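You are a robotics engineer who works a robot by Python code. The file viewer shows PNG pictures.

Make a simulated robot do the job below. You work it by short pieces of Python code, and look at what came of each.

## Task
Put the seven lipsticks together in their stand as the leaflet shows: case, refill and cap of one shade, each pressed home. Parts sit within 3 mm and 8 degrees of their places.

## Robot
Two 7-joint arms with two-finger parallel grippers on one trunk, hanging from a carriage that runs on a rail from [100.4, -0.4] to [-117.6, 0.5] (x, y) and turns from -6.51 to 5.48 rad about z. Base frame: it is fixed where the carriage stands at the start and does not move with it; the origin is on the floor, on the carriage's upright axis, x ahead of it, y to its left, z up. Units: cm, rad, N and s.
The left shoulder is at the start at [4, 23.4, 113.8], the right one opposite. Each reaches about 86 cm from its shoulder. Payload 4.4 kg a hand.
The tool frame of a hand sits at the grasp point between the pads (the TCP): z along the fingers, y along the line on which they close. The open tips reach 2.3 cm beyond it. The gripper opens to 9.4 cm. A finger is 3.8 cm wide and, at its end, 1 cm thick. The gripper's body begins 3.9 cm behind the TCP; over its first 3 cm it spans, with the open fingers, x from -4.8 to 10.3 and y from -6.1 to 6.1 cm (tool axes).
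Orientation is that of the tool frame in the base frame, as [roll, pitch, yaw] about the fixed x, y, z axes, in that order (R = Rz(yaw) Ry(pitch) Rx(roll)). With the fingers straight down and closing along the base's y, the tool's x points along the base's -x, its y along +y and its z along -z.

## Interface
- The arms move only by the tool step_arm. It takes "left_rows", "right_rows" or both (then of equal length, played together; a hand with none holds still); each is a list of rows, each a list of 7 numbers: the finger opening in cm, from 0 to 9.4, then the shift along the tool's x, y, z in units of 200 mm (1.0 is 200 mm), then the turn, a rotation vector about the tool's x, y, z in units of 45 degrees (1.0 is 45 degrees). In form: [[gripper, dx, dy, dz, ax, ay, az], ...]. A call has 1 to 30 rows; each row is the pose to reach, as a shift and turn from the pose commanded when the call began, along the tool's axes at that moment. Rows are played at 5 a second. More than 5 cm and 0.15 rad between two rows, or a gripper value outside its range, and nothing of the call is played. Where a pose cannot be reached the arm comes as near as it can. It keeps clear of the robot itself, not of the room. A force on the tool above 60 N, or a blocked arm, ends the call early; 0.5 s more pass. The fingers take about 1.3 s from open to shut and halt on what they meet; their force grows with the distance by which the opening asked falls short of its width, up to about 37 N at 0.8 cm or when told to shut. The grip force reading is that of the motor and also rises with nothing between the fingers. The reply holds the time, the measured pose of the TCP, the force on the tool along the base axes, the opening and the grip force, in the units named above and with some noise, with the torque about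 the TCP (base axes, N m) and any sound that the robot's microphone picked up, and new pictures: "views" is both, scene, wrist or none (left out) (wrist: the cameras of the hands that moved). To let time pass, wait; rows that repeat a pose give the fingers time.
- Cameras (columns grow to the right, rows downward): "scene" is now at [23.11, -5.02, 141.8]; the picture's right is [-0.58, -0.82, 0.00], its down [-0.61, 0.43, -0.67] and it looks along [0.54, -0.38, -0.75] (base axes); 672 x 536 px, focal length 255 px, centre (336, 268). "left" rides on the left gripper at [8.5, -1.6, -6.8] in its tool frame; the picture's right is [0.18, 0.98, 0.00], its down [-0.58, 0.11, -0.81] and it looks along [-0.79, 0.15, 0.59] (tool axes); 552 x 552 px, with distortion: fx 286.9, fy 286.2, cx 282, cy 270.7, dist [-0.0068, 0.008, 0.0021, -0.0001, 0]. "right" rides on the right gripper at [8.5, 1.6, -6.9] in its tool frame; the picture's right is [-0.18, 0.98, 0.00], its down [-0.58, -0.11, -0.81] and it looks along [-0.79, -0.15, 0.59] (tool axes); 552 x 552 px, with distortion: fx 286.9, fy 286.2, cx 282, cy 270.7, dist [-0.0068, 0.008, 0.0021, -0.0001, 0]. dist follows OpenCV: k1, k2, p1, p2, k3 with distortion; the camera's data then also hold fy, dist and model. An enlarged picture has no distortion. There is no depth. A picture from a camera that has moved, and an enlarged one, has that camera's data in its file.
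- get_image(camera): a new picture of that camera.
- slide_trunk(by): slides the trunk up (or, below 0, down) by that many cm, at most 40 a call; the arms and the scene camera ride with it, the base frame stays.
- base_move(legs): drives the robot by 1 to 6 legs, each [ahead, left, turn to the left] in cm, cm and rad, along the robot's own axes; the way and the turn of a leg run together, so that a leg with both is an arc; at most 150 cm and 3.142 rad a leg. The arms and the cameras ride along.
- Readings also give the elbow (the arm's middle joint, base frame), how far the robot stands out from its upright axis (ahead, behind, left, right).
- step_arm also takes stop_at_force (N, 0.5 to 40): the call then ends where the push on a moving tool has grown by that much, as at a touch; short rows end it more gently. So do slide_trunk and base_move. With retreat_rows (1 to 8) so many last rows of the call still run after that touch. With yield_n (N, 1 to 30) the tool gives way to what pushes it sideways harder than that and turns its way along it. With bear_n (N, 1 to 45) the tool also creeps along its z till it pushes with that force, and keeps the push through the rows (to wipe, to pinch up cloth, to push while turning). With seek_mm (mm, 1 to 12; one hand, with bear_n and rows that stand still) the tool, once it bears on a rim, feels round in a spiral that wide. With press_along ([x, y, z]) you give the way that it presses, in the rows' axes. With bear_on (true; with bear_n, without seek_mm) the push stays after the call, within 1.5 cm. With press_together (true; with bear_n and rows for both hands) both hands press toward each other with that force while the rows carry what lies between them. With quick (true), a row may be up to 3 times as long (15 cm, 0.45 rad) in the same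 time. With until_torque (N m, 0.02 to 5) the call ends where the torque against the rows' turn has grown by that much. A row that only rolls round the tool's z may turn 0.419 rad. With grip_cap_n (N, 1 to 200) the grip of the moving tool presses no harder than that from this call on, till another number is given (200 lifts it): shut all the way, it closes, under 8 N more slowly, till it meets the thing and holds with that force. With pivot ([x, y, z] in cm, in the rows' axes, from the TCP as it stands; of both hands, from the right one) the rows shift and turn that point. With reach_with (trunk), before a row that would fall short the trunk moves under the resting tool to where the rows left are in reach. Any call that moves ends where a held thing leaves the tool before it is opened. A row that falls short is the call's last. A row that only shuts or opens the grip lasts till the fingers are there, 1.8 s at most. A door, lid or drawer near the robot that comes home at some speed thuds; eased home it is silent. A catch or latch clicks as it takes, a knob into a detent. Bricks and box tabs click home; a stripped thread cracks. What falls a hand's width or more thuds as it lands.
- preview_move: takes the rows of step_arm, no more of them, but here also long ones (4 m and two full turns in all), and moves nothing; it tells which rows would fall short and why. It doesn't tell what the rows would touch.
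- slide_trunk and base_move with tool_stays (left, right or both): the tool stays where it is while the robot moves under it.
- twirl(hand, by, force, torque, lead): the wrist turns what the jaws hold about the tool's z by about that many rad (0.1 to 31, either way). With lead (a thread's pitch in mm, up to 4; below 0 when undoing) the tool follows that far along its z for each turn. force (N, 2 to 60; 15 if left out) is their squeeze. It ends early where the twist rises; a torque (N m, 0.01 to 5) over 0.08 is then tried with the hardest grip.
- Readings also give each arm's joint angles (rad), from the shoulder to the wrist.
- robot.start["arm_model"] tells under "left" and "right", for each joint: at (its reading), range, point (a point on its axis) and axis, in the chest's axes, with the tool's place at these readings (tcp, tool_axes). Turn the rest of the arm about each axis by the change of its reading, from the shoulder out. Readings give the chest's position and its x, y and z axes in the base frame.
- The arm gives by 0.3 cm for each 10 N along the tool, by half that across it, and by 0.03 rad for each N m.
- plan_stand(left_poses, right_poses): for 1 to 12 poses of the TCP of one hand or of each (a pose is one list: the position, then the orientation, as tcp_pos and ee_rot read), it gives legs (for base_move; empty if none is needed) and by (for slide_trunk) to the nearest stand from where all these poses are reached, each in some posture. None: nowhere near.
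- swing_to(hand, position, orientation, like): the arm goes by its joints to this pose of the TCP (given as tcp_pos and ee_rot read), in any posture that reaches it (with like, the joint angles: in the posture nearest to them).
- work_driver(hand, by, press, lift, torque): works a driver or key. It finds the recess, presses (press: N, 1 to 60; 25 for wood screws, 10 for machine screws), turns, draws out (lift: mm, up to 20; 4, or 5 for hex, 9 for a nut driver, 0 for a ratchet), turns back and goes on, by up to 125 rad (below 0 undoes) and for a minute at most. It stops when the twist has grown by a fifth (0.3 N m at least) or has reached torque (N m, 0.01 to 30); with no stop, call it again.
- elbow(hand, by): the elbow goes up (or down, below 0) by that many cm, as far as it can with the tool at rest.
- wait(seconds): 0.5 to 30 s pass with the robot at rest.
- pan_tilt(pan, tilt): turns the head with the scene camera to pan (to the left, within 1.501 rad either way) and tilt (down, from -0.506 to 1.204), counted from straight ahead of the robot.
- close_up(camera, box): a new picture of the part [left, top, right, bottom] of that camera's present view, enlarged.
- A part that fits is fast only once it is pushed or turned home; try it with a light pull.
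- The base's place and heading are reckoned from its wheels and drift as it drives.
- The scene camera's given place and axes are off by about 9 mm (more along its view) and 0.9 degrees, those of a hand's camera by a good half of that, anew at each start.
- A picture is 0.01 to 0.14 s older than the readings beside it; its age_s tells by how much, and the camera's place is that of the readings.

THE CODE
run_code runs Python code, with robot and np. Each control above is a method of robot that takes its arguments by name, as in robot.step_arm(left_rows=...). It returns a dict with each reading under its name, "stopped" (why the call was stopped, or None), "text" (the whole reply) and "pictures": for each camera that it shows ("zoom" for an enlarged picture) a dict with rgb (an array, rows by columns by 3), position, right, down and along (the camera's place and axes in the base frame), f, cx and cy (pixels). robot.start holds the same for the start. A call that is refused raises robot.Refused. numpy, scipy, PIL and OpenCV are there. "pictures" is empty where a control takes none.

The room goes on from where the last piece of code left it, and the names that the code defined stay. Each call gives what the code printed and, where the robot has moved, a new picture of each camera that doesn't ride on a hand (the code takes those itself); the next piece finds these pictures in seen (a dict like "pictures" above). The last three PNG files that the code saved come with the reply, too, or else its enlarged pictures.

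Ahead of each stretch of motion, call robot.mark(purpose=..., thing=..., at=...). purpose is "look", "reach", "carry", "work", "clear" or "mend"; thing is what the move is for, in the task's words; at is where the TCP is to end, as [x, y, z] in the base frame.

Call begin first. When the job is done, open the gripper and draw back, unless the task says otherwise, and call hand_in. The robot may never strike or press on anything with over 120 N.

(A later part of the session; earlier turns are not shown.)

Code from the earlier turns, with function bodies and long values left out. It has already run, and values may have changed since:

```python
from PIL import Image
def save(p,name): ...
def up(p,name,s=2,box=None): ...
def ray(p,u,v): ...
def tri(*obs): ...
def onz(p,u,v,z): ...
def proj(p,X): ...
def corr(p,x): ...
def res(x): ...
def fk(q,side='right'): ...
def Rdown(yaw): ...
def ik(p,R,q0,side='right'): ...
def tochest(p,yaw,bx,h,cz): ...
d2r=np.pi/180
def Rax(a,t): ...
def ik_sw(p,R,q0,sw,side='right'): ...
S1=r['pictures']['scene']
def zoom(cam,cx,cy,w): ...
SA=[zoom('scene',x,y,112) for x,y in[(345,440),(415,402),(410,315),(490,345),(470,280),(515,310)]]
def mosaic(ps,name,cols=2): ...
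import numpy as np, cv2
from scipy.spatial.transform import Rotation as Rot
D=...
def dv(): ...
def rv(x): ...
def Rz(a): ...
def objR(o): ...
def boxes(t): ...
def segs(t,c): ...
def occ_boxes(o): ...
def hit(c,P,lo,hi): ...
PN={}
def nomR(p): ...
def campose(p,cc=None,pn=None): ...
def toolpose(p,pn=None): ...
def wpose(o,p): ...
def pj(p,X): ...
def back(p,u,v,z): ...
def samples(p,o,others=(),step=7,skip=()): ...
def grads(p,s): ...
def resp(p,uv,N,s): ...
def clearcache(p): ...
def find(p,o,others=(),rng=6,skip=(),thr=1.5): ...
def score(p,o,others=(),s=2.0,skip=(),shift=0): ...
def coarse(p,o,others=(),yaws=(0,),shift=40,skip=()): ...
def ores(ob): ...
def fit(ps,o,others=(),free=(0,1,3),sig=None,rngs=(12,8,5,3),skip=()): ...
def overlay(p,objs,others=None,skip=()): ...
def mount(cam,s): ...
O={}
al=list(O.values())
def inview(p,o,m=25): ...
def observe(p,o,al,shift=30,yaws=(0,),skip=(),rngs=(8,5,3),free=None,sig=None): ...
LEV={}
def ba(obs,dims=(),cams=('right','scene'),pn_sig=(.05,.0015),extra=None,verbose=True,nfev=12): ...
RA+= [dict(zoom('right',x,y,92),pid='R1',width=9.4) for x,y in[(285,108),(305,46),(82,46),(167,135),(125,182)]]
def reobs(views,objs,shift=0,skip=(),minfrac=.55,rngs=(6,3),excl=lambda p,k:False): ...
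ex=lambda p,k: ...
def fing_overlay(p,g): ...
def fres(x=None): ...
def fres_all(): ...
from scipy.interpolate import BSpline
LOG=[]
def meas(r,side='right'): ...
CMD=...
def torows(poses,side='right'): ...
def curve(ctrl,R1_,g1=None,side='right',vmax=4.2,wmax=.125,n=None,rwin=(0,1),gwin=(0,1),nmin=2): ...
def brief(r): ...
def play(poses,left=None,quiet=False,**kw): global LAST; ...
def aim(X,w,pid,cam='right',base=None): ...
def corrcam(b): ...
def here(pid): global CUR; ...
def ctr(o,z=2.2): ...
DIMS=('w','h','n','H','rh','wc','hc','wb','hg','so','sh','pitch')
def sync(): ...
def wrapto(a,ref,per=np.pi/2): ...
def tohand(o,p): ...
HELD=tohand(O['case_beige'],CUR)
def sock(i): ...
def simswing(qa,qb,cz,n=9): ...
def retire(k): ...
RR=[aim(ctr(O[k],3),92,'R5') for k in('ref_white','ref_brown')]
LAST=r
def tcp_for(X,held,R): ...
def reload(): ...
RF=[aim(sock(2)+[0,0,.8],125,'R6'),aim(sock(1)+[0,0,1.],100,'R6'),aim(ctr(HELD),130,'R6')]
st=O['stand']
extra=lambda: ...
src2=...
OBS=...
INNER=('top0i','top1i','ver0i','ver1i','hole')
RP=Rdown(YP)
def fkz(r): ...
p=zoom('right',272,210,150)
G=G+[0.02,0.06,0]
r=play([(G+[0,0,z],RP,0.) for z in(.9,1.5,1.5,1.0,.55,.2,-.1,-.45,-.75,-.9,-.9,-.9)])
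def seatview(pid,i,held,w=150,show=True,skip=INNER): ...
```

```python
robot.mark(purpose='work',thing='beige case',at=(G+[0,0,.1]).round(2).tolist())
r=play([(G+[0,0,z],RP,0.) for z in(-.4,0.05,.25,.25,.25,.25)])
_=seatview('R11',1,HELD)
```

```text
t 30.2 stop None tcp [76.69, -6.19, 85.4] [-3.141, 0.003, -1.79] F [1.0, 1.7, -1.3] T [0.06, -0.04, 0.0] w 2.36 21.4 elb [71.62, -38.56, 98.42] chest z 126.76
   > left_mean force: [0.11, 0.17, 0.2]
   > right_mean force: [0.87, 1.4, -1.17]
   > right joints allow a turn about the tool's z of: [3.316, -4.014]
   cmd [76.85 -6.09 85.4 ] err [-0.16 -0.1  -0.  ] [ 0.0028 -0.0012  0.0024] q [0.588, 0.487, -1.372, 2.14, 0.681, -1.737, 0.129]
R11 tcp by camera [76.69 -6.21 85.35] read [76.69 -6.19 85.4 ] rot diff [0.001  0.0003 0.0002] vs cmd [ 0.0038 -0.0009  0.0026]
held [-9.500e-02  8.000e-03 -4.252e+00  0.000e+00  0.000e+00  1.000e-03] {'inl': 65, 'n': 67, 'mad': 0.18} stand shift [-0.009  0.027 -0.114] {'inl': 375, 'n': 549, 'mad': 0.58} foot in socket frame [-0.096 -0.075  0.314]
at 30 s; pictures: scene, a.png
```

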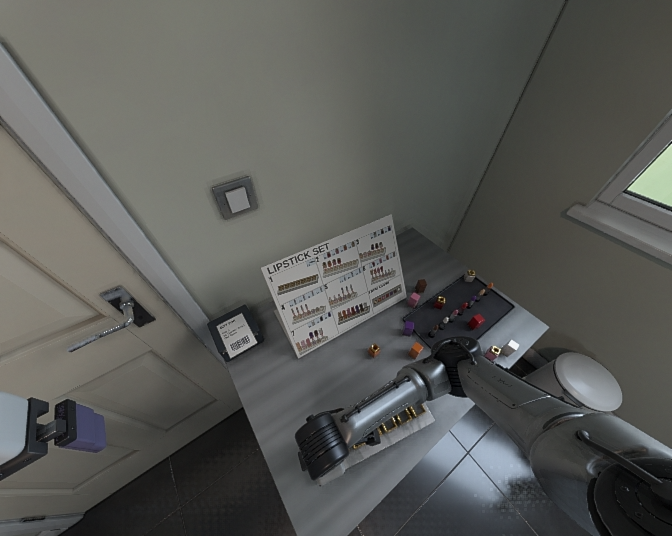

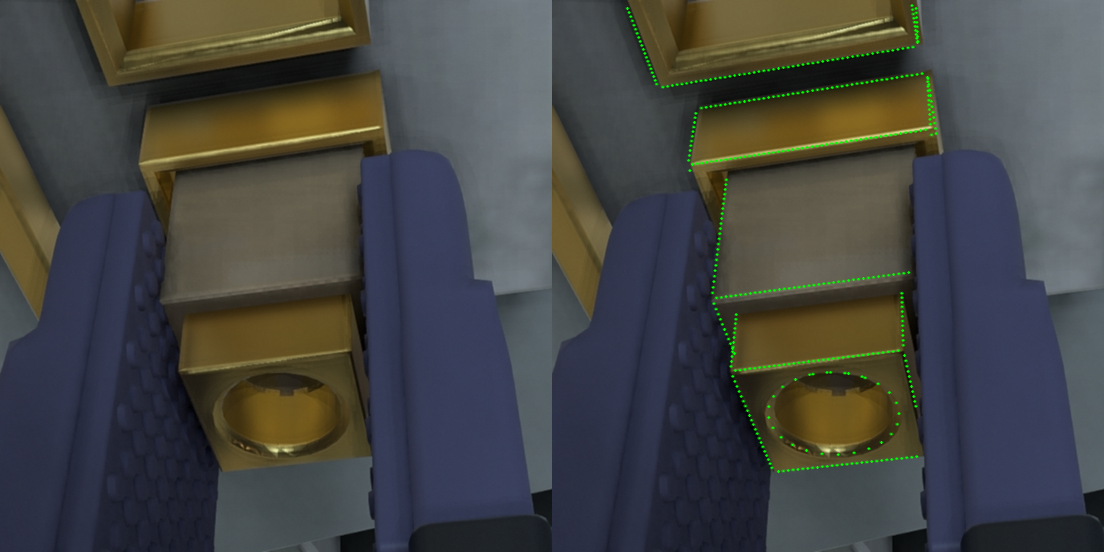

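```python
robot.mark(purpose='mend',thing='beige case',at=(G-[0,0,.1]).round(2).tolist())
G=G+[-0.03,0.02,0]
r=play([(G+[0,0,z],RP,0.) for z in(1.0,1.7,1.7,1.1,.55,.15,-.3,-.75,-1.1,-1.25,-1.25,-1.25)],grip_cap_n=35)
BOX=[225,140,317,232]
def snap(): return robot.close_up(camera='right',box=BOX)['pictures']['zoom']['rgb']
def shift(a,b,reg):
    l,t,r_,bt=reg; A=cv2.cvtColor(a,cv2.COLOR_RGB2GRAY).astype(np.float32); B=cv2.cvtColor(b,cv2.COLOR_RGB2GRAY).astype(np.float32)
    m=cv2.matchTemplate(B,A[t:bt,l:r_],cv2.TM_CCOEFF_NORMED); y,x=np.unravel_index(m.argmax(),m.shape)
    f=lambda a,b,c:.5*(a-c)/(a-2*b+c)
    return round(x-l+f(*m[y,x-1:x+2]),1),round(y-t+f(*m[y-1:y+2,x]),1)
I0=snap()
r=play([(G+[0,0,z],RP,0.) for z in(-.7,-.2,0.03,.03,.03,.03)])
I1=snap(); mosaic([I0,I1],'a.png')
```

```text
t 32.7 stop None tcp [76.75, -6.15, 85.16] [3.139, 0.005, -1.787] F [-5.1, -3.1, 33.5] T [-0.11, 0.16, 0.0] w 2.34 36.0 elb [71.49, -38.28, 98.48] chest z 126.84
   > left_mean force: [-0.32, 0.28, 0.13]
   > right_mean force: [-4.45, -3.06, 33.44]
   > right joints allow a turn about the tool's z of: [3.84, -4.014]
   cmd [76.82 -6.07 83.9 ] err [-0.07 -0.08  1.26] [0.0054 0.0014 0.0054] q [0.585, 0.483, -1.374, 2.133, 0.677, -1.731, 0.122]
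t 34.0 stop None tcp [76.76, -6.13, 85.18] [3.141, 0.004, -1.79] F [0.1, 0.2, 2.3] T [0.0, 0.01, 0.03] w 2.34 35.7 elb [71.7, -38.61, 98.42] chest z 126.92
   > left_mean force: [0.01, 0.24, -0.04]
   > right_mean force: [0.05, 0.23, 2.97]
   > right joints allow a turn about the tool's z of: [3.491, -4.014]
   cmd [76.82 -6.07 85.18] err [-0.06 -0.06 -0.  ] [ 0.004  -0.0003  0.0024] q [0.585, 0.483, -1.372, 2.135, 0.677, -1.733, 0.124]
at 34 s; pictures: scene, a.png
```

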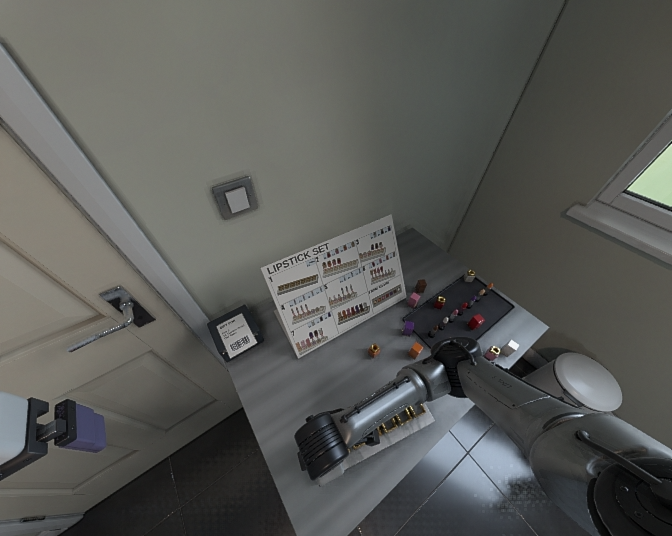

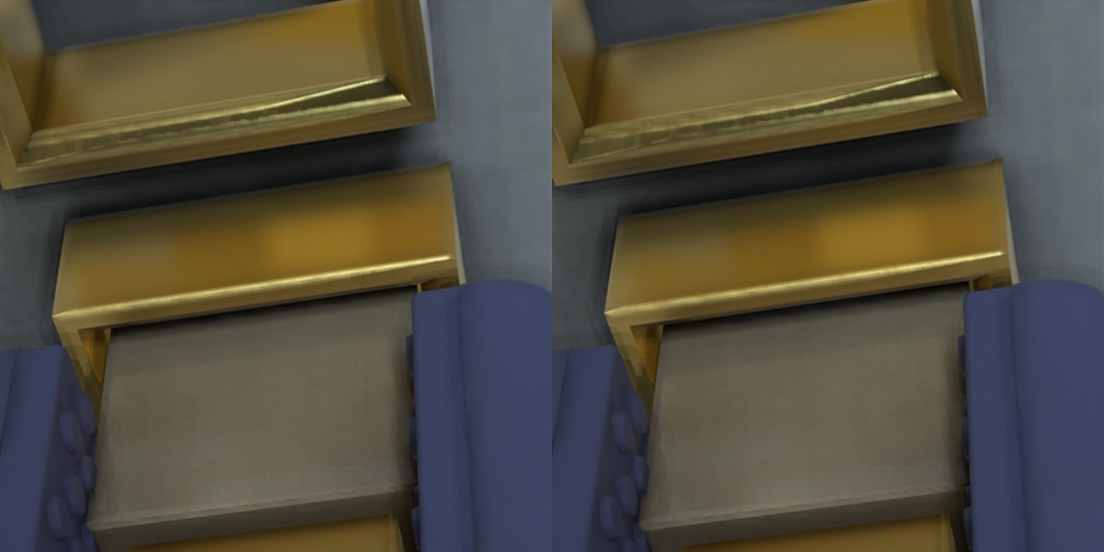

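```python
robot.mark(purpose='work',thing='beige case',at=(G+[0,0,.2]).round(2).tolist())
REG_S=(40,170,460,275); REG_C=(130,470,380,540)
print('press->ease socket',shift(I0,I1,(60,160,470,275)),'case',shift(I0,I1,(85,470,400,540)))
r=play([(G+[0,0,.21],RP,0.)]*5)
I2=snap(); print('socket',shift(I1,I2,(45,150,470,275)),'case',shift(I1,I2,(85,470,400,535)))
Image.new('RGB',(8,8)).save('a.png')
```

```text
press->ease socket (np.float64(0.5), np.float64(-4.0)) case (np.float64(-0.0), np.float64(0.0))
t 35.1 stop None tcp [76.68, -6.19, 85.24] [3.141, 0.004, -1.79] F [-0.1, -0.5, -0.4] T [0.02, -0.01, 0.01] w 2.34 36.2 elb [71.7, -38.61, 98.42] chest z 126.92
   > left_mean force: [0.17, 0.07, 0.11]
   > right_mean force: [0.38, -0.07, -0.03]
   > right joints allow a turn about the tool's z of: [3.316, -4.014]
   cmd [76.82 -6.07 85.36] err [-0.14 -0.12 -0.12] [ 0.004  -0.0003  0.0024] q [0.586, 0.483, -1.37, 2.136, 0.679, -1.737, 0.126]
socket (np.float64(-0.3), np.float64(-9.2)) case (np.float64(-0.1), np.float64(0.0))
at 35 s; pictures: scene, a.png
```

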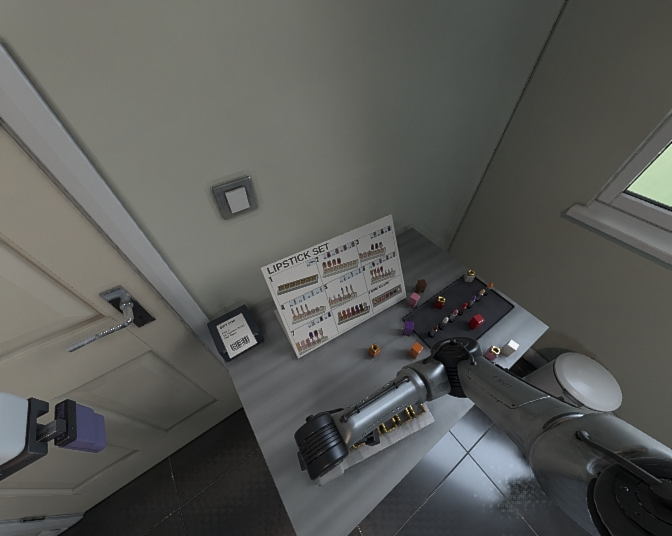

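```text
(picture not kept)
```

```python
PMU={}
src2=src2.replace("slots+=[(PN[k],i,0,pn_sig[i//3],('p',k)) for i in range(6)]","slots+=[(PN[k],i,PMU.get(k,np.zeros(6))[i],pn_sig[i//3],('p',k)) for i in range(6)]").replace("pn_sig=(.05,.0015)","pn_sig=(.06,.0012)")
reload()
for k,dv_ in dict(R2=[-.11,.02,-.1],R3=[-.05,-.02,-.04],R4=[-.08,-.1,-.17],R5=[-.03,.05,-.02],R6=[-.23,-.03,-.02]).items(): PMU[k]=np.r_[np.array(dv_)/2,0,0,0]
NP=[12]
def here(pid=None,quiet=True):
    global CUR
    if pid is None: NP[0]+=1; pid='R%d'%NP[0]
    CUR=robot.get_image(camera='right')['pictures']['right']; CUR.update(cam='right',pid=pid,width=LAST['right_width'])
    tp,tR=toolpose(CUR,np.zeros(6)); mp,mR=meas(LAST)
    PMU[pid]=np.r_[(mp-tp)/2,Rot.from_matrix(mR@tR.T).as_rotvec()/2]; PN[pid]=PMU[pid].copy()
    return pid
def brief(r):
    print('t',r['time_s'],'stop',r['stopped'],'tcp',r['right_tcp_pos'],'F',r.get('right_mean force',r['right_force']),'T',r['right_wrist_torque'],'w',r['right_width'],r['right_finger_force'],'elb',r['right_elbow'],'cz',r['chest position'][2])
    known=('time_s','left_','right_','trunk travel','robot x','stands out','chest ','head pan','right joints allow','left joints allow')
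    for l in r['text'].split('\n'):
        if not l.startswith(known): print('   >',l)
robot.mark(purpose='work',thing='beige case',at=G.round(2).tolist())
r=play([(G+[0,0,z],RP,0.) for z in(-.1,-.35,-.35,0.05)])
robot.mark(purpose='clear',thing='beige case',at=(G+[0,0,3.5]).round(2).tolist())
r=play([(G+[0,0,.05],RP,3.8)]+[(G+[0,0,z],RP,3.8) for z in(.7,2.0,3.1,3.5)])
pid=here()
o=O['case_beige']; o['x'][:]=np.r_[sock(1),st['x'][3],0,0]; o['lev']='marble'; al.append(o)
V=[aim(sock(1)+[0,0,2.2],130,pid),aim(sock(2)+[0,0,.8],140,pid)]
new=reobs(V[:1],[o],shift=24,rngs=(6,4,3),minfrac=.4)+reobs(V,[st],shift=24,rngs=(6,4,3),minfrac=.4); print([(b['o']['name'],b['st']) for b in new])
OBS+=new; m=ba(OBS,dims=DIMS,extra=extra); print(np.round(m[-3:],2),'case in socket frame',(objR(st).T@(o['x'][:3]-sock(1))).round(3),(o['x'][3]-st['x'][3]).round(4),'tcp-cmd',(toolpose(CUR)[0]-CMD['right'][0]).round(2))
Image.fromarray(overlay(V[0],al)).save('a.png')
```

```text
t 36.2 stop None tcp [76.69, -6.23, 85.17] F [-0.1, 1.0, 0.0] T [-0.02, -0.02, 0.0] w 2.34 35.9 elb [71.4, -38.66, 98.44] cz 126.9
   cmd [76.82 -6.07 85.2 ] err [-0.13 -0.16 -0.03] [ 0.004  -0.0003  0.0024] q [0.585, 0.487, -1.372, 2.136, 0.677, -1.733, 0.126]
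t 38.0 stop None tcp [76.63, -6.4, 88.66] F [-1.1, 0.1, 0.0] T [0.02, 0.01, -0.01] w 3.82 0.1 elb [72.85, -38.26, 99.16] cz 126.92
   cmd [76.82 -6.07 88.65] err [-0.19 -0.33  0.01] [ 0.004  -0.0003  0.0024] q [0.616, 0.48, -1.333, 2.211, 0.737, -1.819, 0.161]
[('case_beige', {'inl': 154, 'n': 233, 'mad': 0.69}), ('stand', {'inl': 136, 'n': 197, 'mad': 0.23}), ('stand', {'inl': 309, 'n': 365, 'mad': 0.27})]
it 4 n 10015 mad 0.42
right [ 0.3084 -0.0118 -0.986   0.0035  0.0096 -0.0042] +- [0.014  0.0516 0.071  0.0009 0.001  0.0008]
scene [-0.0622  1.152   0.4669 -0.0167  0.0012 -0.0039] +- [0.1104 0.1115 0.1029 0.0016 0.0017 0.0016]
{'w': np.float64(2.399), 'h': np.float64(3.034), 'n': np.float64(1.937), 'H': np.float64(3.974), 'rh': np.float64(0.763), 'wc': np.float64(2.396), 'hc': np.float64(4.908), 'wb': np.float64(2.447), 'hg': np.float64(0.343), 'so': np.float64(3.073), 'sh': np.float64(1.184), 'pitch': np.float64(4.206)} {'marble': np.float64(80.86), 'table': np.float64(79.12), 'tray': np.float64(79.549)}
[0.86 0.2  0.33] case in socket frame [0.055 0.067 0.   ] 0.0021 tcp-cmd [-0.11 -0.22  0.05]
at 38 s; pictures: scene, a.png
```

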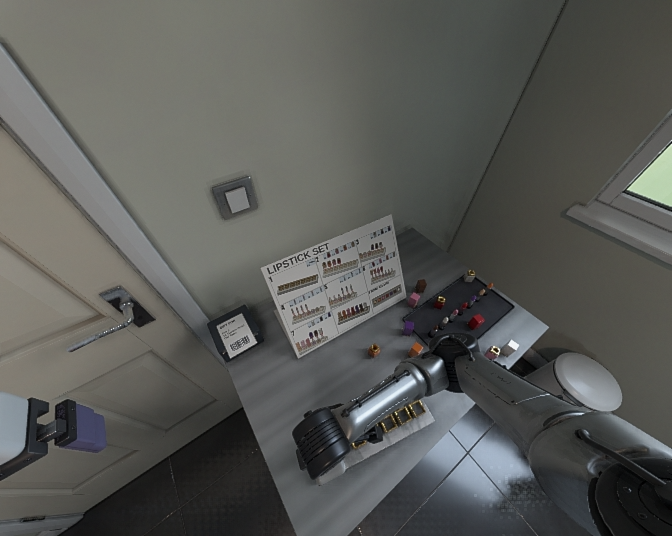

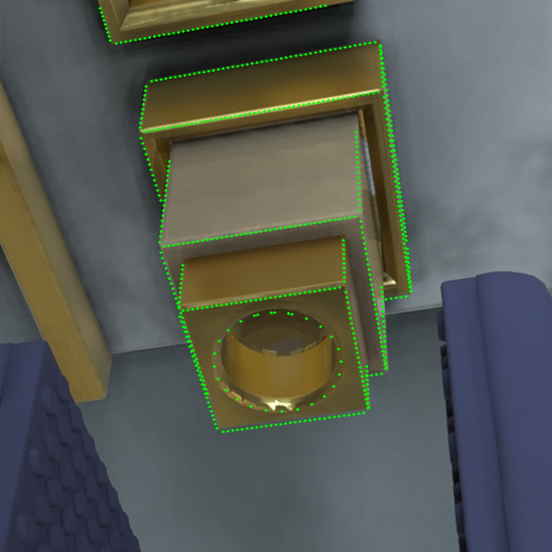

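```python
FLIP=np.diag([1,-1,-1.])
def rebase(k=.6):
    e=toolpose(CUR)[0]-CMD['right'][0]; CMD['right'][0]=CMD['right'][0]+k*e; return e
def ok(PP):
    t=robot.preview_move(right_rows=torows(PP))['text']
    if 'every row is in reach' not in t: print('PREVIEW:',t); return False
    return True
GRIP={'case':4.25}
def clearance(PP,held=None,skip=()):
    "least gap between hand boxes (and load) and the mapped parts / leaflet along a path"
    pts=[];nm=[]
    for q in al:
        if q['name'] in skip: continue
        t,R=q['x'][:3],objR(q)
        for lo,hi in occ_boxes(q):
            if q['t']=='ref': lo=lo*[1.3,1.3,1];hi=hi*[1.3,1.3,1]
            g=np.array(np.meshgrid(*[np.linspace(lo[i],hi[i],4) for i in range(3)])).reshape(3,-1).T
            pts.append(g@R.T+t); nm+=[q['name']]*len(g)
    g=np.array([LEAF[0]+a*(LEAF[1]-LEAF[0])+b*(LEAF[2]-LEAF[0]) for a in np.linspace(0,1,43) for b in np.linspace(0,1,31)]); pts.append(g); nm+=['leaflet']*len(g)
    pts=np.concatenate(pts); best=(99,); prev=CMD['right']
    for n,(p,R,g) in enumerate(PP):
        for f in(.33,.66,1):
            pp=prev[0]+(p-prev[0])*f; w=max(g,LAST['right_width'] if held is not None else g)/2; L=(pts-pp)@R
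            bx=[('tip',[-1.9,w,.8],[1.9,w+1,2.3]),('tip',[-1.9,-w-1,.8],[1.9,-w,2.3]),('finger',[-1.9,w,-3.9],[1.9,w+1.6,.8]),('finger',[-1.9,-w-1.6,-3.9],[1.9,-w,.8]),('body',[-4.8,-6.1,-8],[10.3,6.1,-3.9]),('wrist',[-6.5,-6.5,-23],[6.5,6.5,-8])]
            if held is not None: 
                hw=.65 if held['t']=='ref' else 1.22; bx.append(('load',[held['x'][0]-hw,-hw,0],[held['x'][0]+hw,hw,-held['x'][2]]))
            for b,lo,hi in bx:
                d=np.linalg.norm(np.maximum(np.maximum(np.array(lo)-L,L-np.array(hi)),0),axis=1); j=d.argmin()
                if d[j]<best[0]: best=(round(float(d[j]),2),b,nm[j],n)
        prev=(p,R,g)
    return best
# leaflet corners, by the calibrated scene picture
S1.update(cam='scene',pid='S1')
b0,b1=back(S1,293,337,LEV['table']),back(S1,415,276,LEV['table']); print(b0,b1,np.linalg.norm(b0-b1))
for z in(105,106,107,108): 
    t0_,t1_=back(S1,248,226,z),back(S1,400,175,z); print(z,t0_.round(1),t1_.round(1),np.linalg.norm(t0_-t1_).round(1),((t0_-b0)@(b1-b0)/42).round(1))
```

```text
[101.29247243 -13.03892201  79.11992216] [ 97.34498103 -54.00377814  79.11992216] 41.15461245768722
105 [116.6 -14.2 105. ] [113.2 -56.2 105. ] 42.2 -0.3
106 [115.4 -13.9 106. ] [112.  -54.8 106. ] 41.0 -0.5
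107 [114.1 -13.6 107. ] [110.8 -53.3 107. ] 39.8 -0.6
108 [112.8 -13.4 108. ] [109.6 -51.9 108. ] 38.6 -0.7
at 38 s; pictures: none, as the robot has not moved
```

```python
LEAF=[b0,b1+(b1-b0)*.01,back(S1,248,226,106)]
def tri2(*obs):
    A=np.zeros((3,3));b=np.zeros(3)
    for p,u,v in obs:
        c=campose(p)[0]; d=back(p,u,v,0)-c; d/=np.linalg.norm(d); M=np.eye(3)-np.outer(d,d);A+=M;b+=M@c
    return np.linalg.solve(A,b)
tw=tri2((RA[5],169,404),(RR[0],281,420),(SA[4],966-672,353)); tb=tri2((RA[5],416,351),(RR[1],306,424),(SA[4],901-672,402)); print(tw,tb)
for n,uv in dict(pink=(1033-672,303),red=(1094-672,258),purple=(1153-672,214),beige=(1208-672,173),orange=(1262-672,134)).items():
    O['ref_'+n]['x'][:2]=back(SA[4],*uv,tw[2])[:2]
O['ref_white']['x'][:2]=tw[:2]; O['ref_brown']['x'][:2]=tb[:2]
refs=[o for o in al if o['t']=='ref']
for o in refs: o['x'][2]=LEV['tray']; print(o['name'],o['x'][:3].round(2))
D.update(ht=tw[2]-LEV['tray'],hs=3.8,hb=4.6)
mosaic([overlay(p,refs) for p in(RR[0],RR[1],RA[0],RA[6])],'a.png')
```

```text
[ 83.20493393 -55.07420688  85.33133348] [ 83.14538631 -50.49412706  85.41039306]
ref_brown [ 83.15 -50.49  79.55]
ref_white [ 83.2  -55.07  79.55]
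ref_pink [ 83.13 -59.81  79.55]
ref_red [ 83.09 -64.39  79.55]
ref_purple [ 83.07 -69.08  79.55]
ref_beige [ 83.06 -73.66  79.55]
ref_orange [ 82.99 -78.3   79.55]
at 38 s; pictures: a.png
```

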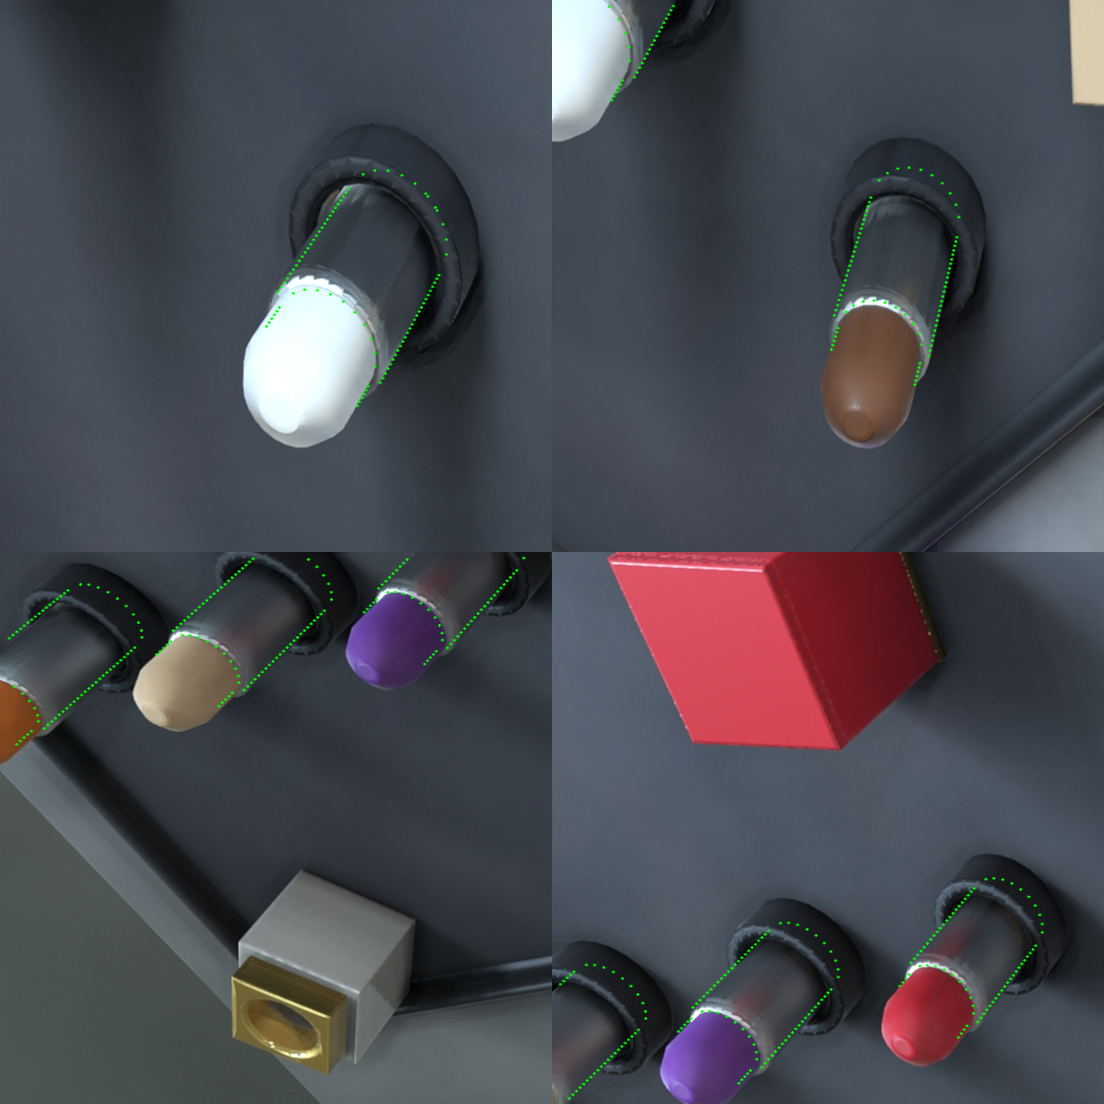

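```python
def nice(k): a,b=k.split('_'); return b+' '+{'case':'case','cap':'cap','ref':'refill'}[a]
def reach_rows(k,yaw,gh,op,via=(),zc=None,up=4.2):
    o=O[k]; G=o['x'][:3]+[0,0,gh]; R=Rdown(yaw); zc=G[2]+up+1.5 if zc is None else zc
    A=G+[0,0,up]
    P1=curve2(list(via)+[[G[0],G[1],zc],A,G],R,op,slow=up+.5)
    return P1,G,R
def curve2(ctrl,R1_,g1=None,slow=4.,slow0=0.,vmax=4.3,wmax=.125,acc=1.15,vslow=1.7):
    """one flowing path by control points; turning ends before the last `slow` cm and starts after the first `slow0`"""
    p0,R0_,g0=CMD['right']; g1=g0 if g1 is None else g1
    C=np.array([p0]+[np.array(c,float) for c in ctrl]); k=min(2,len(C)-1)
    kn=np.r_[np.zeros(k),np.linspace(0,1,len(C)-k+1),np.ones(k)]; Pd=BSpline(kn,C,k)(np.linspace(0,1,1500))
    sl=np.r_[0,np.cumsum(np.linalg.norm(np.diff(Pd,axis=0),axis=1))]+np.linspace(0,1e-6,1500); L=sl[-1]
    w=Rot.from_matrix(R0_.T@R1_).as_rotvec(); a,b=slow0,max(L-slow,slow0+1e-3)
    S=np.linspace(0,L,600); v=np.minimum(np.sqrt(2*acc*S+.1),np.sqrt(2*.55*acc*(L-S)+.04)); v=np.minimum(v,vmax)
    v=np.minimum(v,np.sqrt(vslow**2+2*acc*np.maximum(0,L-slow-S)))
    vr=wmax*(b-a)/max(np.linalg.norm(w),1e-6); v=np.where((S>=a)&(S<=b),np.minimum(v,vr),v)
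    T=np.r_[0,np.cumsum(np.diff(S)/((v[1:]+v[:-1])/2))]; N=int(np.ceil(T[-1])); s_=np.interp(np.arange(1,N+1)/N*T[-1],T,S)
    fr=np.clip((s_-a)/(b-a),0,1)
    return [(np.array([np.interp(x,sl,Pd[:,i]) for i in range(3)]),R0_@rv(w*f),g0+(g1-g0)*min(1,f*1.5)) for x,f in zip(s_,fr)]
def grab(k,PP,G,R,cap=25):
    print('rows',len(PP),'clearance',clearance(PP,skip=(k,)))
    if not ok(PP): return False
    robot.mark(purpose='reach',thing=nice(k),at=G.round(2).tolist())
    r=play(PP+[(G,R,0.)],grip_cap_n=cap); return r['stopped'] is None
def inhand(k,w=135,show=True):
    global HELD
    pid=here(); o=O[k]; HELD=tohand(o,CUR); HELD['name']=k+'_held'; x0=HELD['x'].copy(); p=aim(ctr(HELD,dict(case=2.2,cap=2.2,ref=2.7)[o['t']]),w,pid)
    coarse(p,HELD,(),(0,),24,INNER); s_=fit([p],HELD,(),(0,1,2),(1,1,.1),(5,3),INNER)
    print('expected',x0[:3].round(3),'held',HELD['x'].round(3),s_,'tcp-cmd',(toolpose(CUR)[0]-CMD['right'][0]).round(2))
    retire(k)
    if show: Image.fromarray(overlay(p,[HELD])).save('a.png')
    return p
print(rebase())
k='case_orange'; PP,G,R=reach_rows(k,wrapto(O[k]['x'][3],-100*d2r),4.25,4.0)
if grab(k,PP,G,R): p=inhand(k)
```

```text
[-0.11323966 -0.21824678  0.04819031]
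rows 13 clearance (1.57, 'tip', 'case_beige', 1)
t 42.4 stop None tcp [89.54, -32.01, 83.2] F [0.6, -0.3, 0.0] T [0.0, 0.01, 0.0] w 2.36 21.3 elb [66.98, -53.69, 109.54] cz 126.91
   cmd [ 89.37 -32.01  83.37] err [ 0.17  0.   -0.17] [ 0.0049  0.0019 -0.0004] q [0.681, 0.998, -1.232, 1.855, 1.005, -1.295, -0.782]
expected [ 0.032  0.    -4.125] held [ 3.000e-03  4.000e-03 -4.129e+00  0.000e+00  0.000e+00  0.000e+00] {'inl': 111, 'n': 117, 'mad': 0.13} tcp-cmd [ 0.07  0.02 -0.12]
at 42 s; pictures: scene, a.png
```

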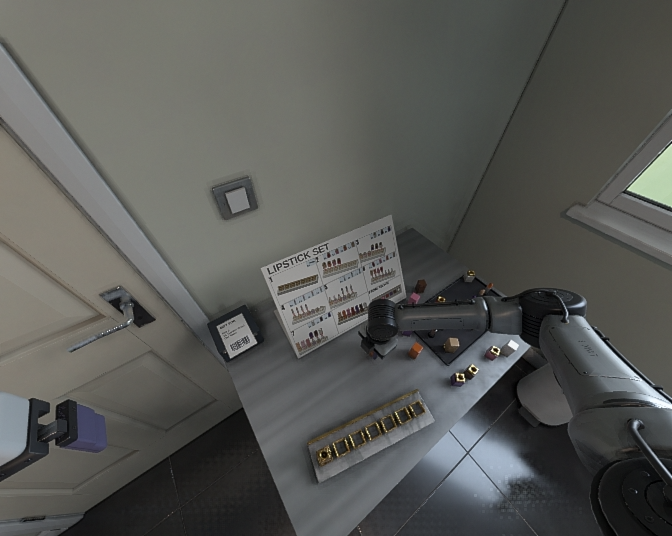

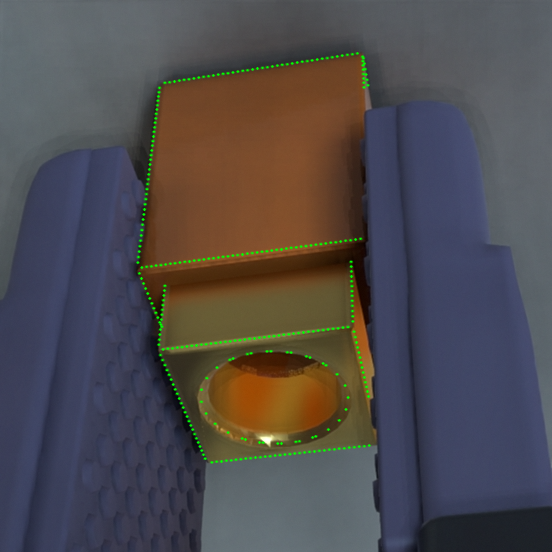

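```python
def rebase(k=.6):
    tp,tR=toolpose(CUR); e=tp-CMD['right'][0]; w=Rot.from_matrix(tR@CMD['right'][1].T).as_rotvec()
    CMD['right'][0]=CMD['right'][0]+k*e; CMD['right'][1]=rv(w*k)@CMD['right'][1]; return e.round(2),w.round(4)
def carry(k,X,gap,zc=None,via=(),up0=2.5,yaw=None):
    "X: where the part's foot ends; stop `gap` above it"
    R=Rdown(st['x'][3]-np.pi/2 if yaw is None else yaw); G=X-R@FLIP@HELD['x'][:3]; A=G+[0,0,gap]; p0=CMD['right'][0]
    zc=max(A[2]+2,p0[2]+up0+2) if zc is None else zc
    PP=curve2([p0+[0,0,up0],[p0[0],p0[1],zc]]+list(via)+[[A[0],A[1],zc],A],R,0.,slow=1.5,slow0=up0)
    c=clearance(PP,HELD); print('rows',len(PP),'clearance',c)
    if c[0]<.4 or not ok(PP): return False
    robot.mark(purpose='carry',thing=nice(k),at=G.round(2).tolist())
    return play(PP)['stopped'] is None
def look_socket(i):
    global OBS
    pid=here(); p=aim(ctr(HELD),135,pid); x0=HELD['x'].copy()
    s_=fit([p],HELD,(),(0,1,2),(1,1,.03),(5,3),INNER)
    V=[aim(sock(i)+[0,0,1.],110,pid)]+([aim(sock(i+1)+[0,0,.8],135,pid)] if i<7 else [])
    for v in V: v['held']=[dict(HELD,x=HELD['x'].copy())]
    new=reobs(V,[st],shift=44,rngs=(6,4,3),minfrac=.5); print('held moved',(HELD['x']-x0)[:3].round(3),s_,[(b['st'],(b['x']-st['x'])[:3].round(2).tolist()) for b in new])
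    OBS+=new; m=ba(OBS,extra=extra,verbose=False,nfev=5); print('mad',np.round(m[-len(new):],2),'PN',(PN[pid]-PMU[pid]).round(3))
    foot=wpose(HELD,CUR)[0]; print('foot in socket frame',(objR(st).T@(foot-sock(i))).round(3))
    mosaic([overlay(v,al+[HELD]) for v in V],'a.png')
print(rebase())
if carry('case_orange',sock(2),D['sh']+1.2): look_socket(2)
```

```text
(array([ 0.07,  0.02, -0.12]), array([ 0.0038,  0.002 , -0.0013]))
rows 12 clearance (1.2, 'load', 'stand', 11)
t 45.2 stop None tcp [75.68, -10.22, 87.36] F [0.5, -0.3, 0.1] T [0.0, 0.03, 0.0] w 2.36 21.5 elb [70.85, -42.31, 100.21] cz 126.79
   cmd [ 75.82 -10.21  87.37] err [-0.14 -0.01 -0.01] [-0.0021 -0.0001 -0.0016] q [0.588, 0.602, -1.351, 2.26, 0.714, -1.747, 0.131]
held moved [ 0.029 -0.008  0.024] {'inl': 113, 'n': 117, 'mad': 0.25} [({'inl': 223, 'n': 230, 'mad': 0.27}, [0.01, -0.02, 0.02]), ({'inl': 374, 'n': 389, 'mad': 0.44}, [0.01, -0.03, 0.03])]
mad [0.31 0.4 ] PN [-0.008  0.023 -0.022 -0.     0.     0.   ]
foot in socket frame [-0.136 -0.069  2.339]
at 45 s; pictures: scene, a.png
```

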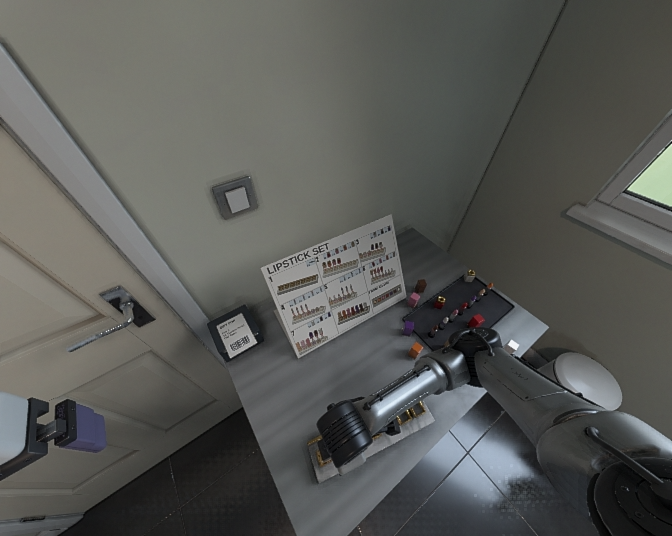

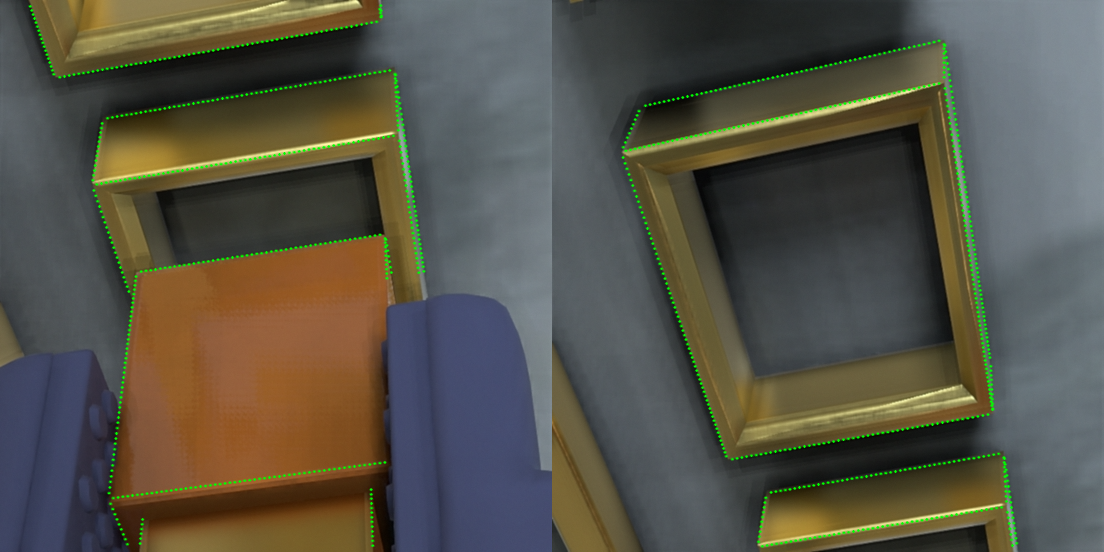

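```python
def insert(k,X,zs,stop=22,purpose='carry'):
    global G,RP
    rebase(1.0) if False else None
    tp,tR=toolpose(CUR); CMD['right'][0]=tp.copy(); CMD['right'][1]=rv(.7*Rot.from_matrix(tR@CMD['right'][1].T).as_rotvec())@CMD['right'][1]
    RP=Rdown(st['x'][3]-np.pi/2); G=X-RP@FLIP@HELD['x'][:3]
    PP=[(G+[0,0,z],RP,0.) for z in zs]
    if not ok(PP): return None
    robot.mark(purpose=purpose,thing=nice(k),at=G.round(2).tolist())
    return play(PP,stop_at_force=stop)
def release(k,op,rise):
    robot.mark(purpose='clear',thing=nice(k),at=(G+[0,0,rise[-1]]).round(2).tolist())
    return play([(G+[0,0,.02],RP,0.),(G+[0,0,.02],RP,op)]+[(G+[0,0,z],RP,op) for z in rise])
def check_case(k,i):
    global OBS
    pid=here(); o=O[k]; o['x'][:]=np.r_[sock(i),st['x'][3],0,0]; o['lev']='marble'; al.append(o)
    V=[aim(sock(i)+[0,0,2.2],135,pid)]+([aim(sock(i+1)+[0,0,.8],140,pid)] if i<7 else [])
    new=reobs(V[:1],[o],shift=24,rngs=(6,4,3),minfrac=.4)+reobs(V,[st],shift=24,rngs=(6,4,3),minfrac=.4); print([(b['o']['name'],b['st']) for b in new])
    OBS+=new; m=ba(OBS,extra=extra,verbose=False,nfev=5); print(np.round(m[-len(new):],2),'case in socket frame',(objR(st).T@(o['x'][:3]-sock(i))).round(3),(o['x'][3]-st['x'][3]).round(4))
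    Image.fromarray(overlay(V[0],al)).save('a.png')
CZ=(1.95,1.5,1.05,.6,.15,-.25,-.55,-.55,-.55)
r=insert('case_orange',sock(2),CZ)
if r and r['stopped'] is None and 8<r['right_mean force'][2]<20:
    release('case_orange',3.8,(.7,2.0,3.1,3.5)); check_case('case_orange',2)
```

```text
t 47.2 stop None tcp [75.88, -10.19, 84.99] F [-2.57, -1.38, 17.59] T [-0.03, 0.09, -0.01] w 2.36 21.8 elb [69.85, -42.25, 99.68] cz 126.8
   cmd [ 75.84 -10.18  84.42] err [ 0.04 -0.01  0.57] [0.0011 0.0004 0.0004] q [0.567, 0.6, -1.37, 2.204, 0.677, -1.689, 0.101]
t 49.1 stop None tcp [75.79, -10.22, 88.54] F [0.4, -0.2, 1.2] T [-0.03, -0.01, -0.02] w 3.83 0.0 elb [71.25, -42.48, 100.52] cz 126.79
   cmd [ 75.84 -10.18  88.47] err [-0.05 -0.04  0.07] [ 0.0008 -0.0008  0.0004] q [0.6, 0.6, -1.332, 2.283, 0.74, -1.773, 0.138]
[('case_orange', {'inl': 138, 'n': 227, 'mad': 0.72}), ('stand', {'inl': 238, 'n': 263, 'mad': 0.26}), ('stand', {'inl': 340, 'n': 368, 'mad': 0.3})]
[0.93 0.3  0.34] case in socket frame [0.069 0.103 0.   ] -0.0001
at 49 s; pictures: scene, a.png
```

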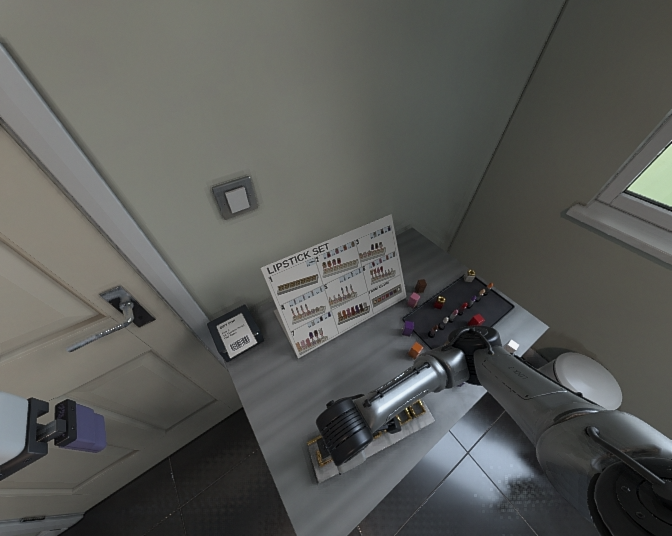

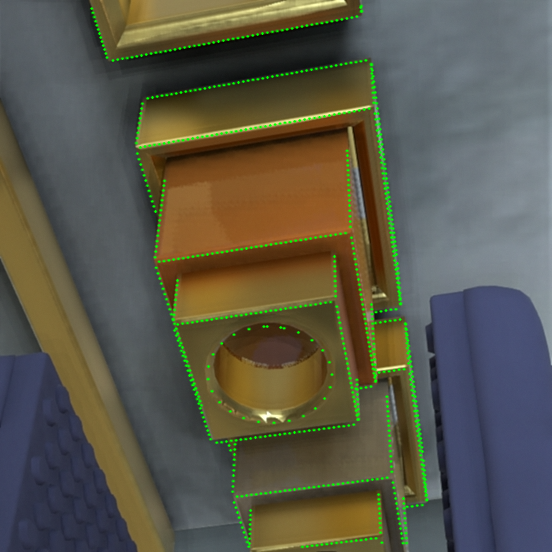

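```python
for k,i in(('case_beige',1),('case_orange',2)):
    p=[b['p'] for b in OBS if b['o'] is O[k]][0]
    for skip in((),INNER):
        for fr in((0,1,2,3),(0,1,2,3,4,5)):
            q_=dict(O[k],x=O[k]['x'].copy()); s_=fit([p],q_,[a for a in al if a is not O[k]],fr,None,(6,4,3),skip)
            print(k,len(skip),s_,(objR(st).T@(q_['x'][:3]-sock(i))).round(3),(q_['x'][3:]-[st['x'][3],0,0]).round(4))
p=aim(sock(2)+[0,-.5,1.5],92,CUR['pid']); p2=aim(sock(2)+[0,0,4],92,CUR['pid']); mosaic([p,overlay(p2,al)],'a.png')
```

```text
case_beige 0 {'inl': 155, 'n': 233, 'mad': 0.65} [ 0.077  0.182 -0.158] [0.0048 0.     0.    ]
case_beige 0 {'inl': 165, 'n': 218, 'mad': 0.58} [ 0.09   0.107 -0.186] [ 0.0041 -0.0231  0.0026]
case_beige 5 {'inl': 94, 'n': 102, 'mad': 0.26} [ 0.019 -0.037  0.041] [-0.0008  0.      0.    ]
case_beige 5 {'inl': 96, 'n': 103, 'mad': 0.34} [0.027 0.016 0.064] [-0.0009  0.0218 -0.0095]
case_orange 0 {'inl': 138, 'n': 227, 'mad': 0.75} [ 0.089  0.193 -0.123] [-0.0004  0.      0.    ]
case_orange 0 {'inl': 161, 'n': 214, 'mad': 0.65} [ 0.025  0.141 -0.135] [ 0.0034 -0.0098  0.0207]
case_orange 5 {'inl': 95, 'n': 101, 'mad': 0.24} [ 0.031 -0.04   0.094] [-0.0056  0.      0.    ]
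case_orange 5 {'inl': 94, 'n': 99, 'mad': 0.26} [0.038 0.007 0.1  ] [-0.005   0.0163 -0.0061]
at 49 s; pictures: a.png
```

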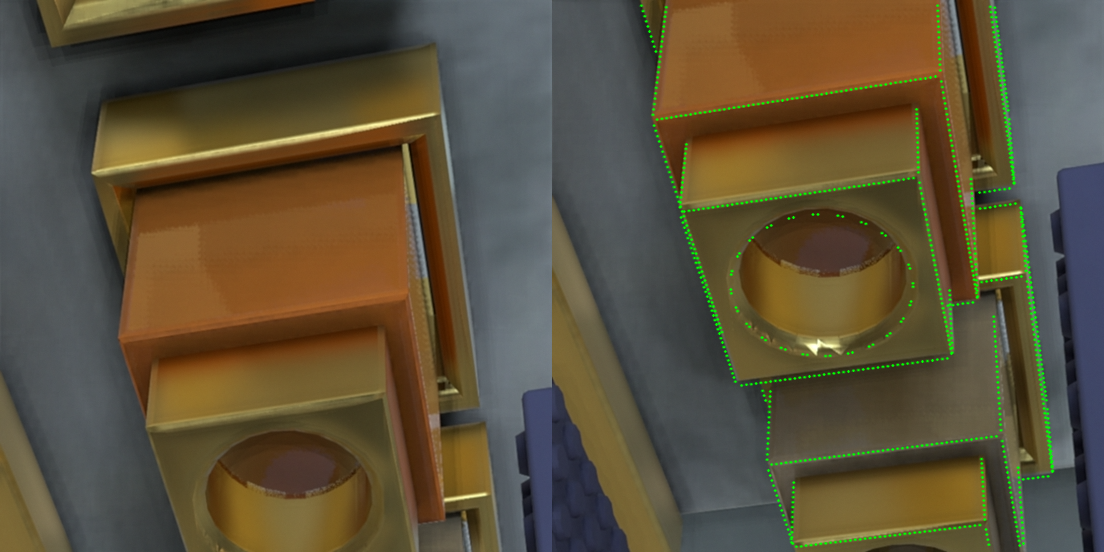

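```python
print(rebase())
k='case_pink'; PP,G,R=reach_rows(k,wrapto(O[k]['x'][3],-100*d2r),4.25,3.9,via=[[72,-35,90.5]],zc=90)
if grab(k,PP,G,R): p=inhand(k)
```

```text
(array([ 0.  , -0.05,  0.08]), array([ 0.0019, -0.0008,  0.0012]))
rows 19 clearance (1.0, 'finger', 'cap_white', 18)
t 54.5 stop None tcp [68.67, -60.0, 83.58] F [-0.4, 0.7, -0.2] T [0.01, 0.02, -0.01] w 2.35 21.3 elb [52.07, -61.23, 127.92] cz 126.8
   cmd [ 68.71 -59.98  83.37] err [-0.04 -0.02  0.21] [-0.0029  0.0029 -0.001 ] q [0.384, 1.676, -1.422, 1.812, 1.354, -0.55, -1.567]
expected [-0.072  0.    -4.404] held [-0.102  0.014 -4.398  0.     0.     0.   ] {'inl': 95, 'n': 98, 'mad': 0.26} tcp-cmd [-0.03 -0.07  0.15]
at 55 s; pictures: scene, a.png
```

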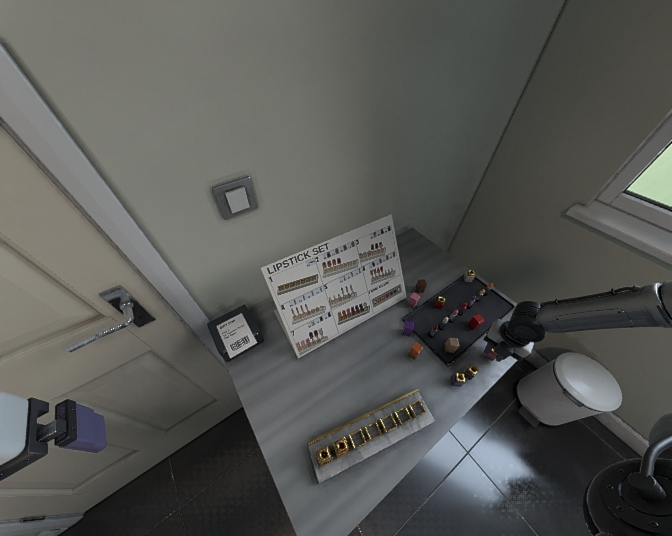

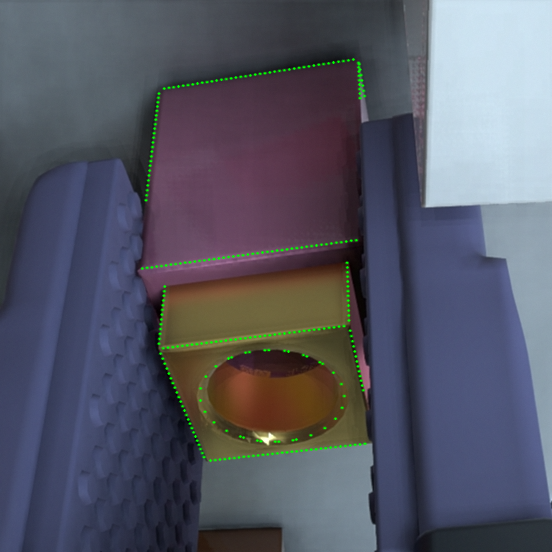

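```python
print(rebase())
if carry('case_pink',sock(3),D['sh']+1.2,zc=90.5,via=[[73.5,-38,90.5]],up0=3.5): look_socket(3)
```

```text
(array([-0.03, -0.07,  0.15]), array([-0.003 ,  0.0032, -0.0005]))
rows 17 clearance (1.06, 'finger', 'cap_white', 0)
t 58.3 stop None tcp [75.03, -14.27, 87.7] F [-0.2, 0.2, -0.2] T [0.01, -0.04, -0.01] w 2.35 21.8 elb [68.56, -46.5, 101.99] cz 126.52
   cmd [ 74.87 -14.41  87.65] err [0.16 0.14 0.05] [-0.0037 -0.0029  0.0026] q [0.567, 0.726, -1.33, 2.334, 0.717, -1.71, 0.094]
held moved [ 0.024 -0.012  0.022] {'inl': 112, 'n': 116, 'mad': 0.14} [({'inl': 214, 'n': 235, 'mad': 0.29}, [0.01, 0.03, 0.03]), ({'inl': 347, 'n': 381, 'mad': 0.37}, [0.01, 0.02, 0.03])]
mad [0.29 0.38] PN [-0.005 -0.015 -0.034 -0.     0.    -0.   ]
foot in socket frame [0.051 0.098 2.476]
at 58 s; pictures: scene, a.png
```

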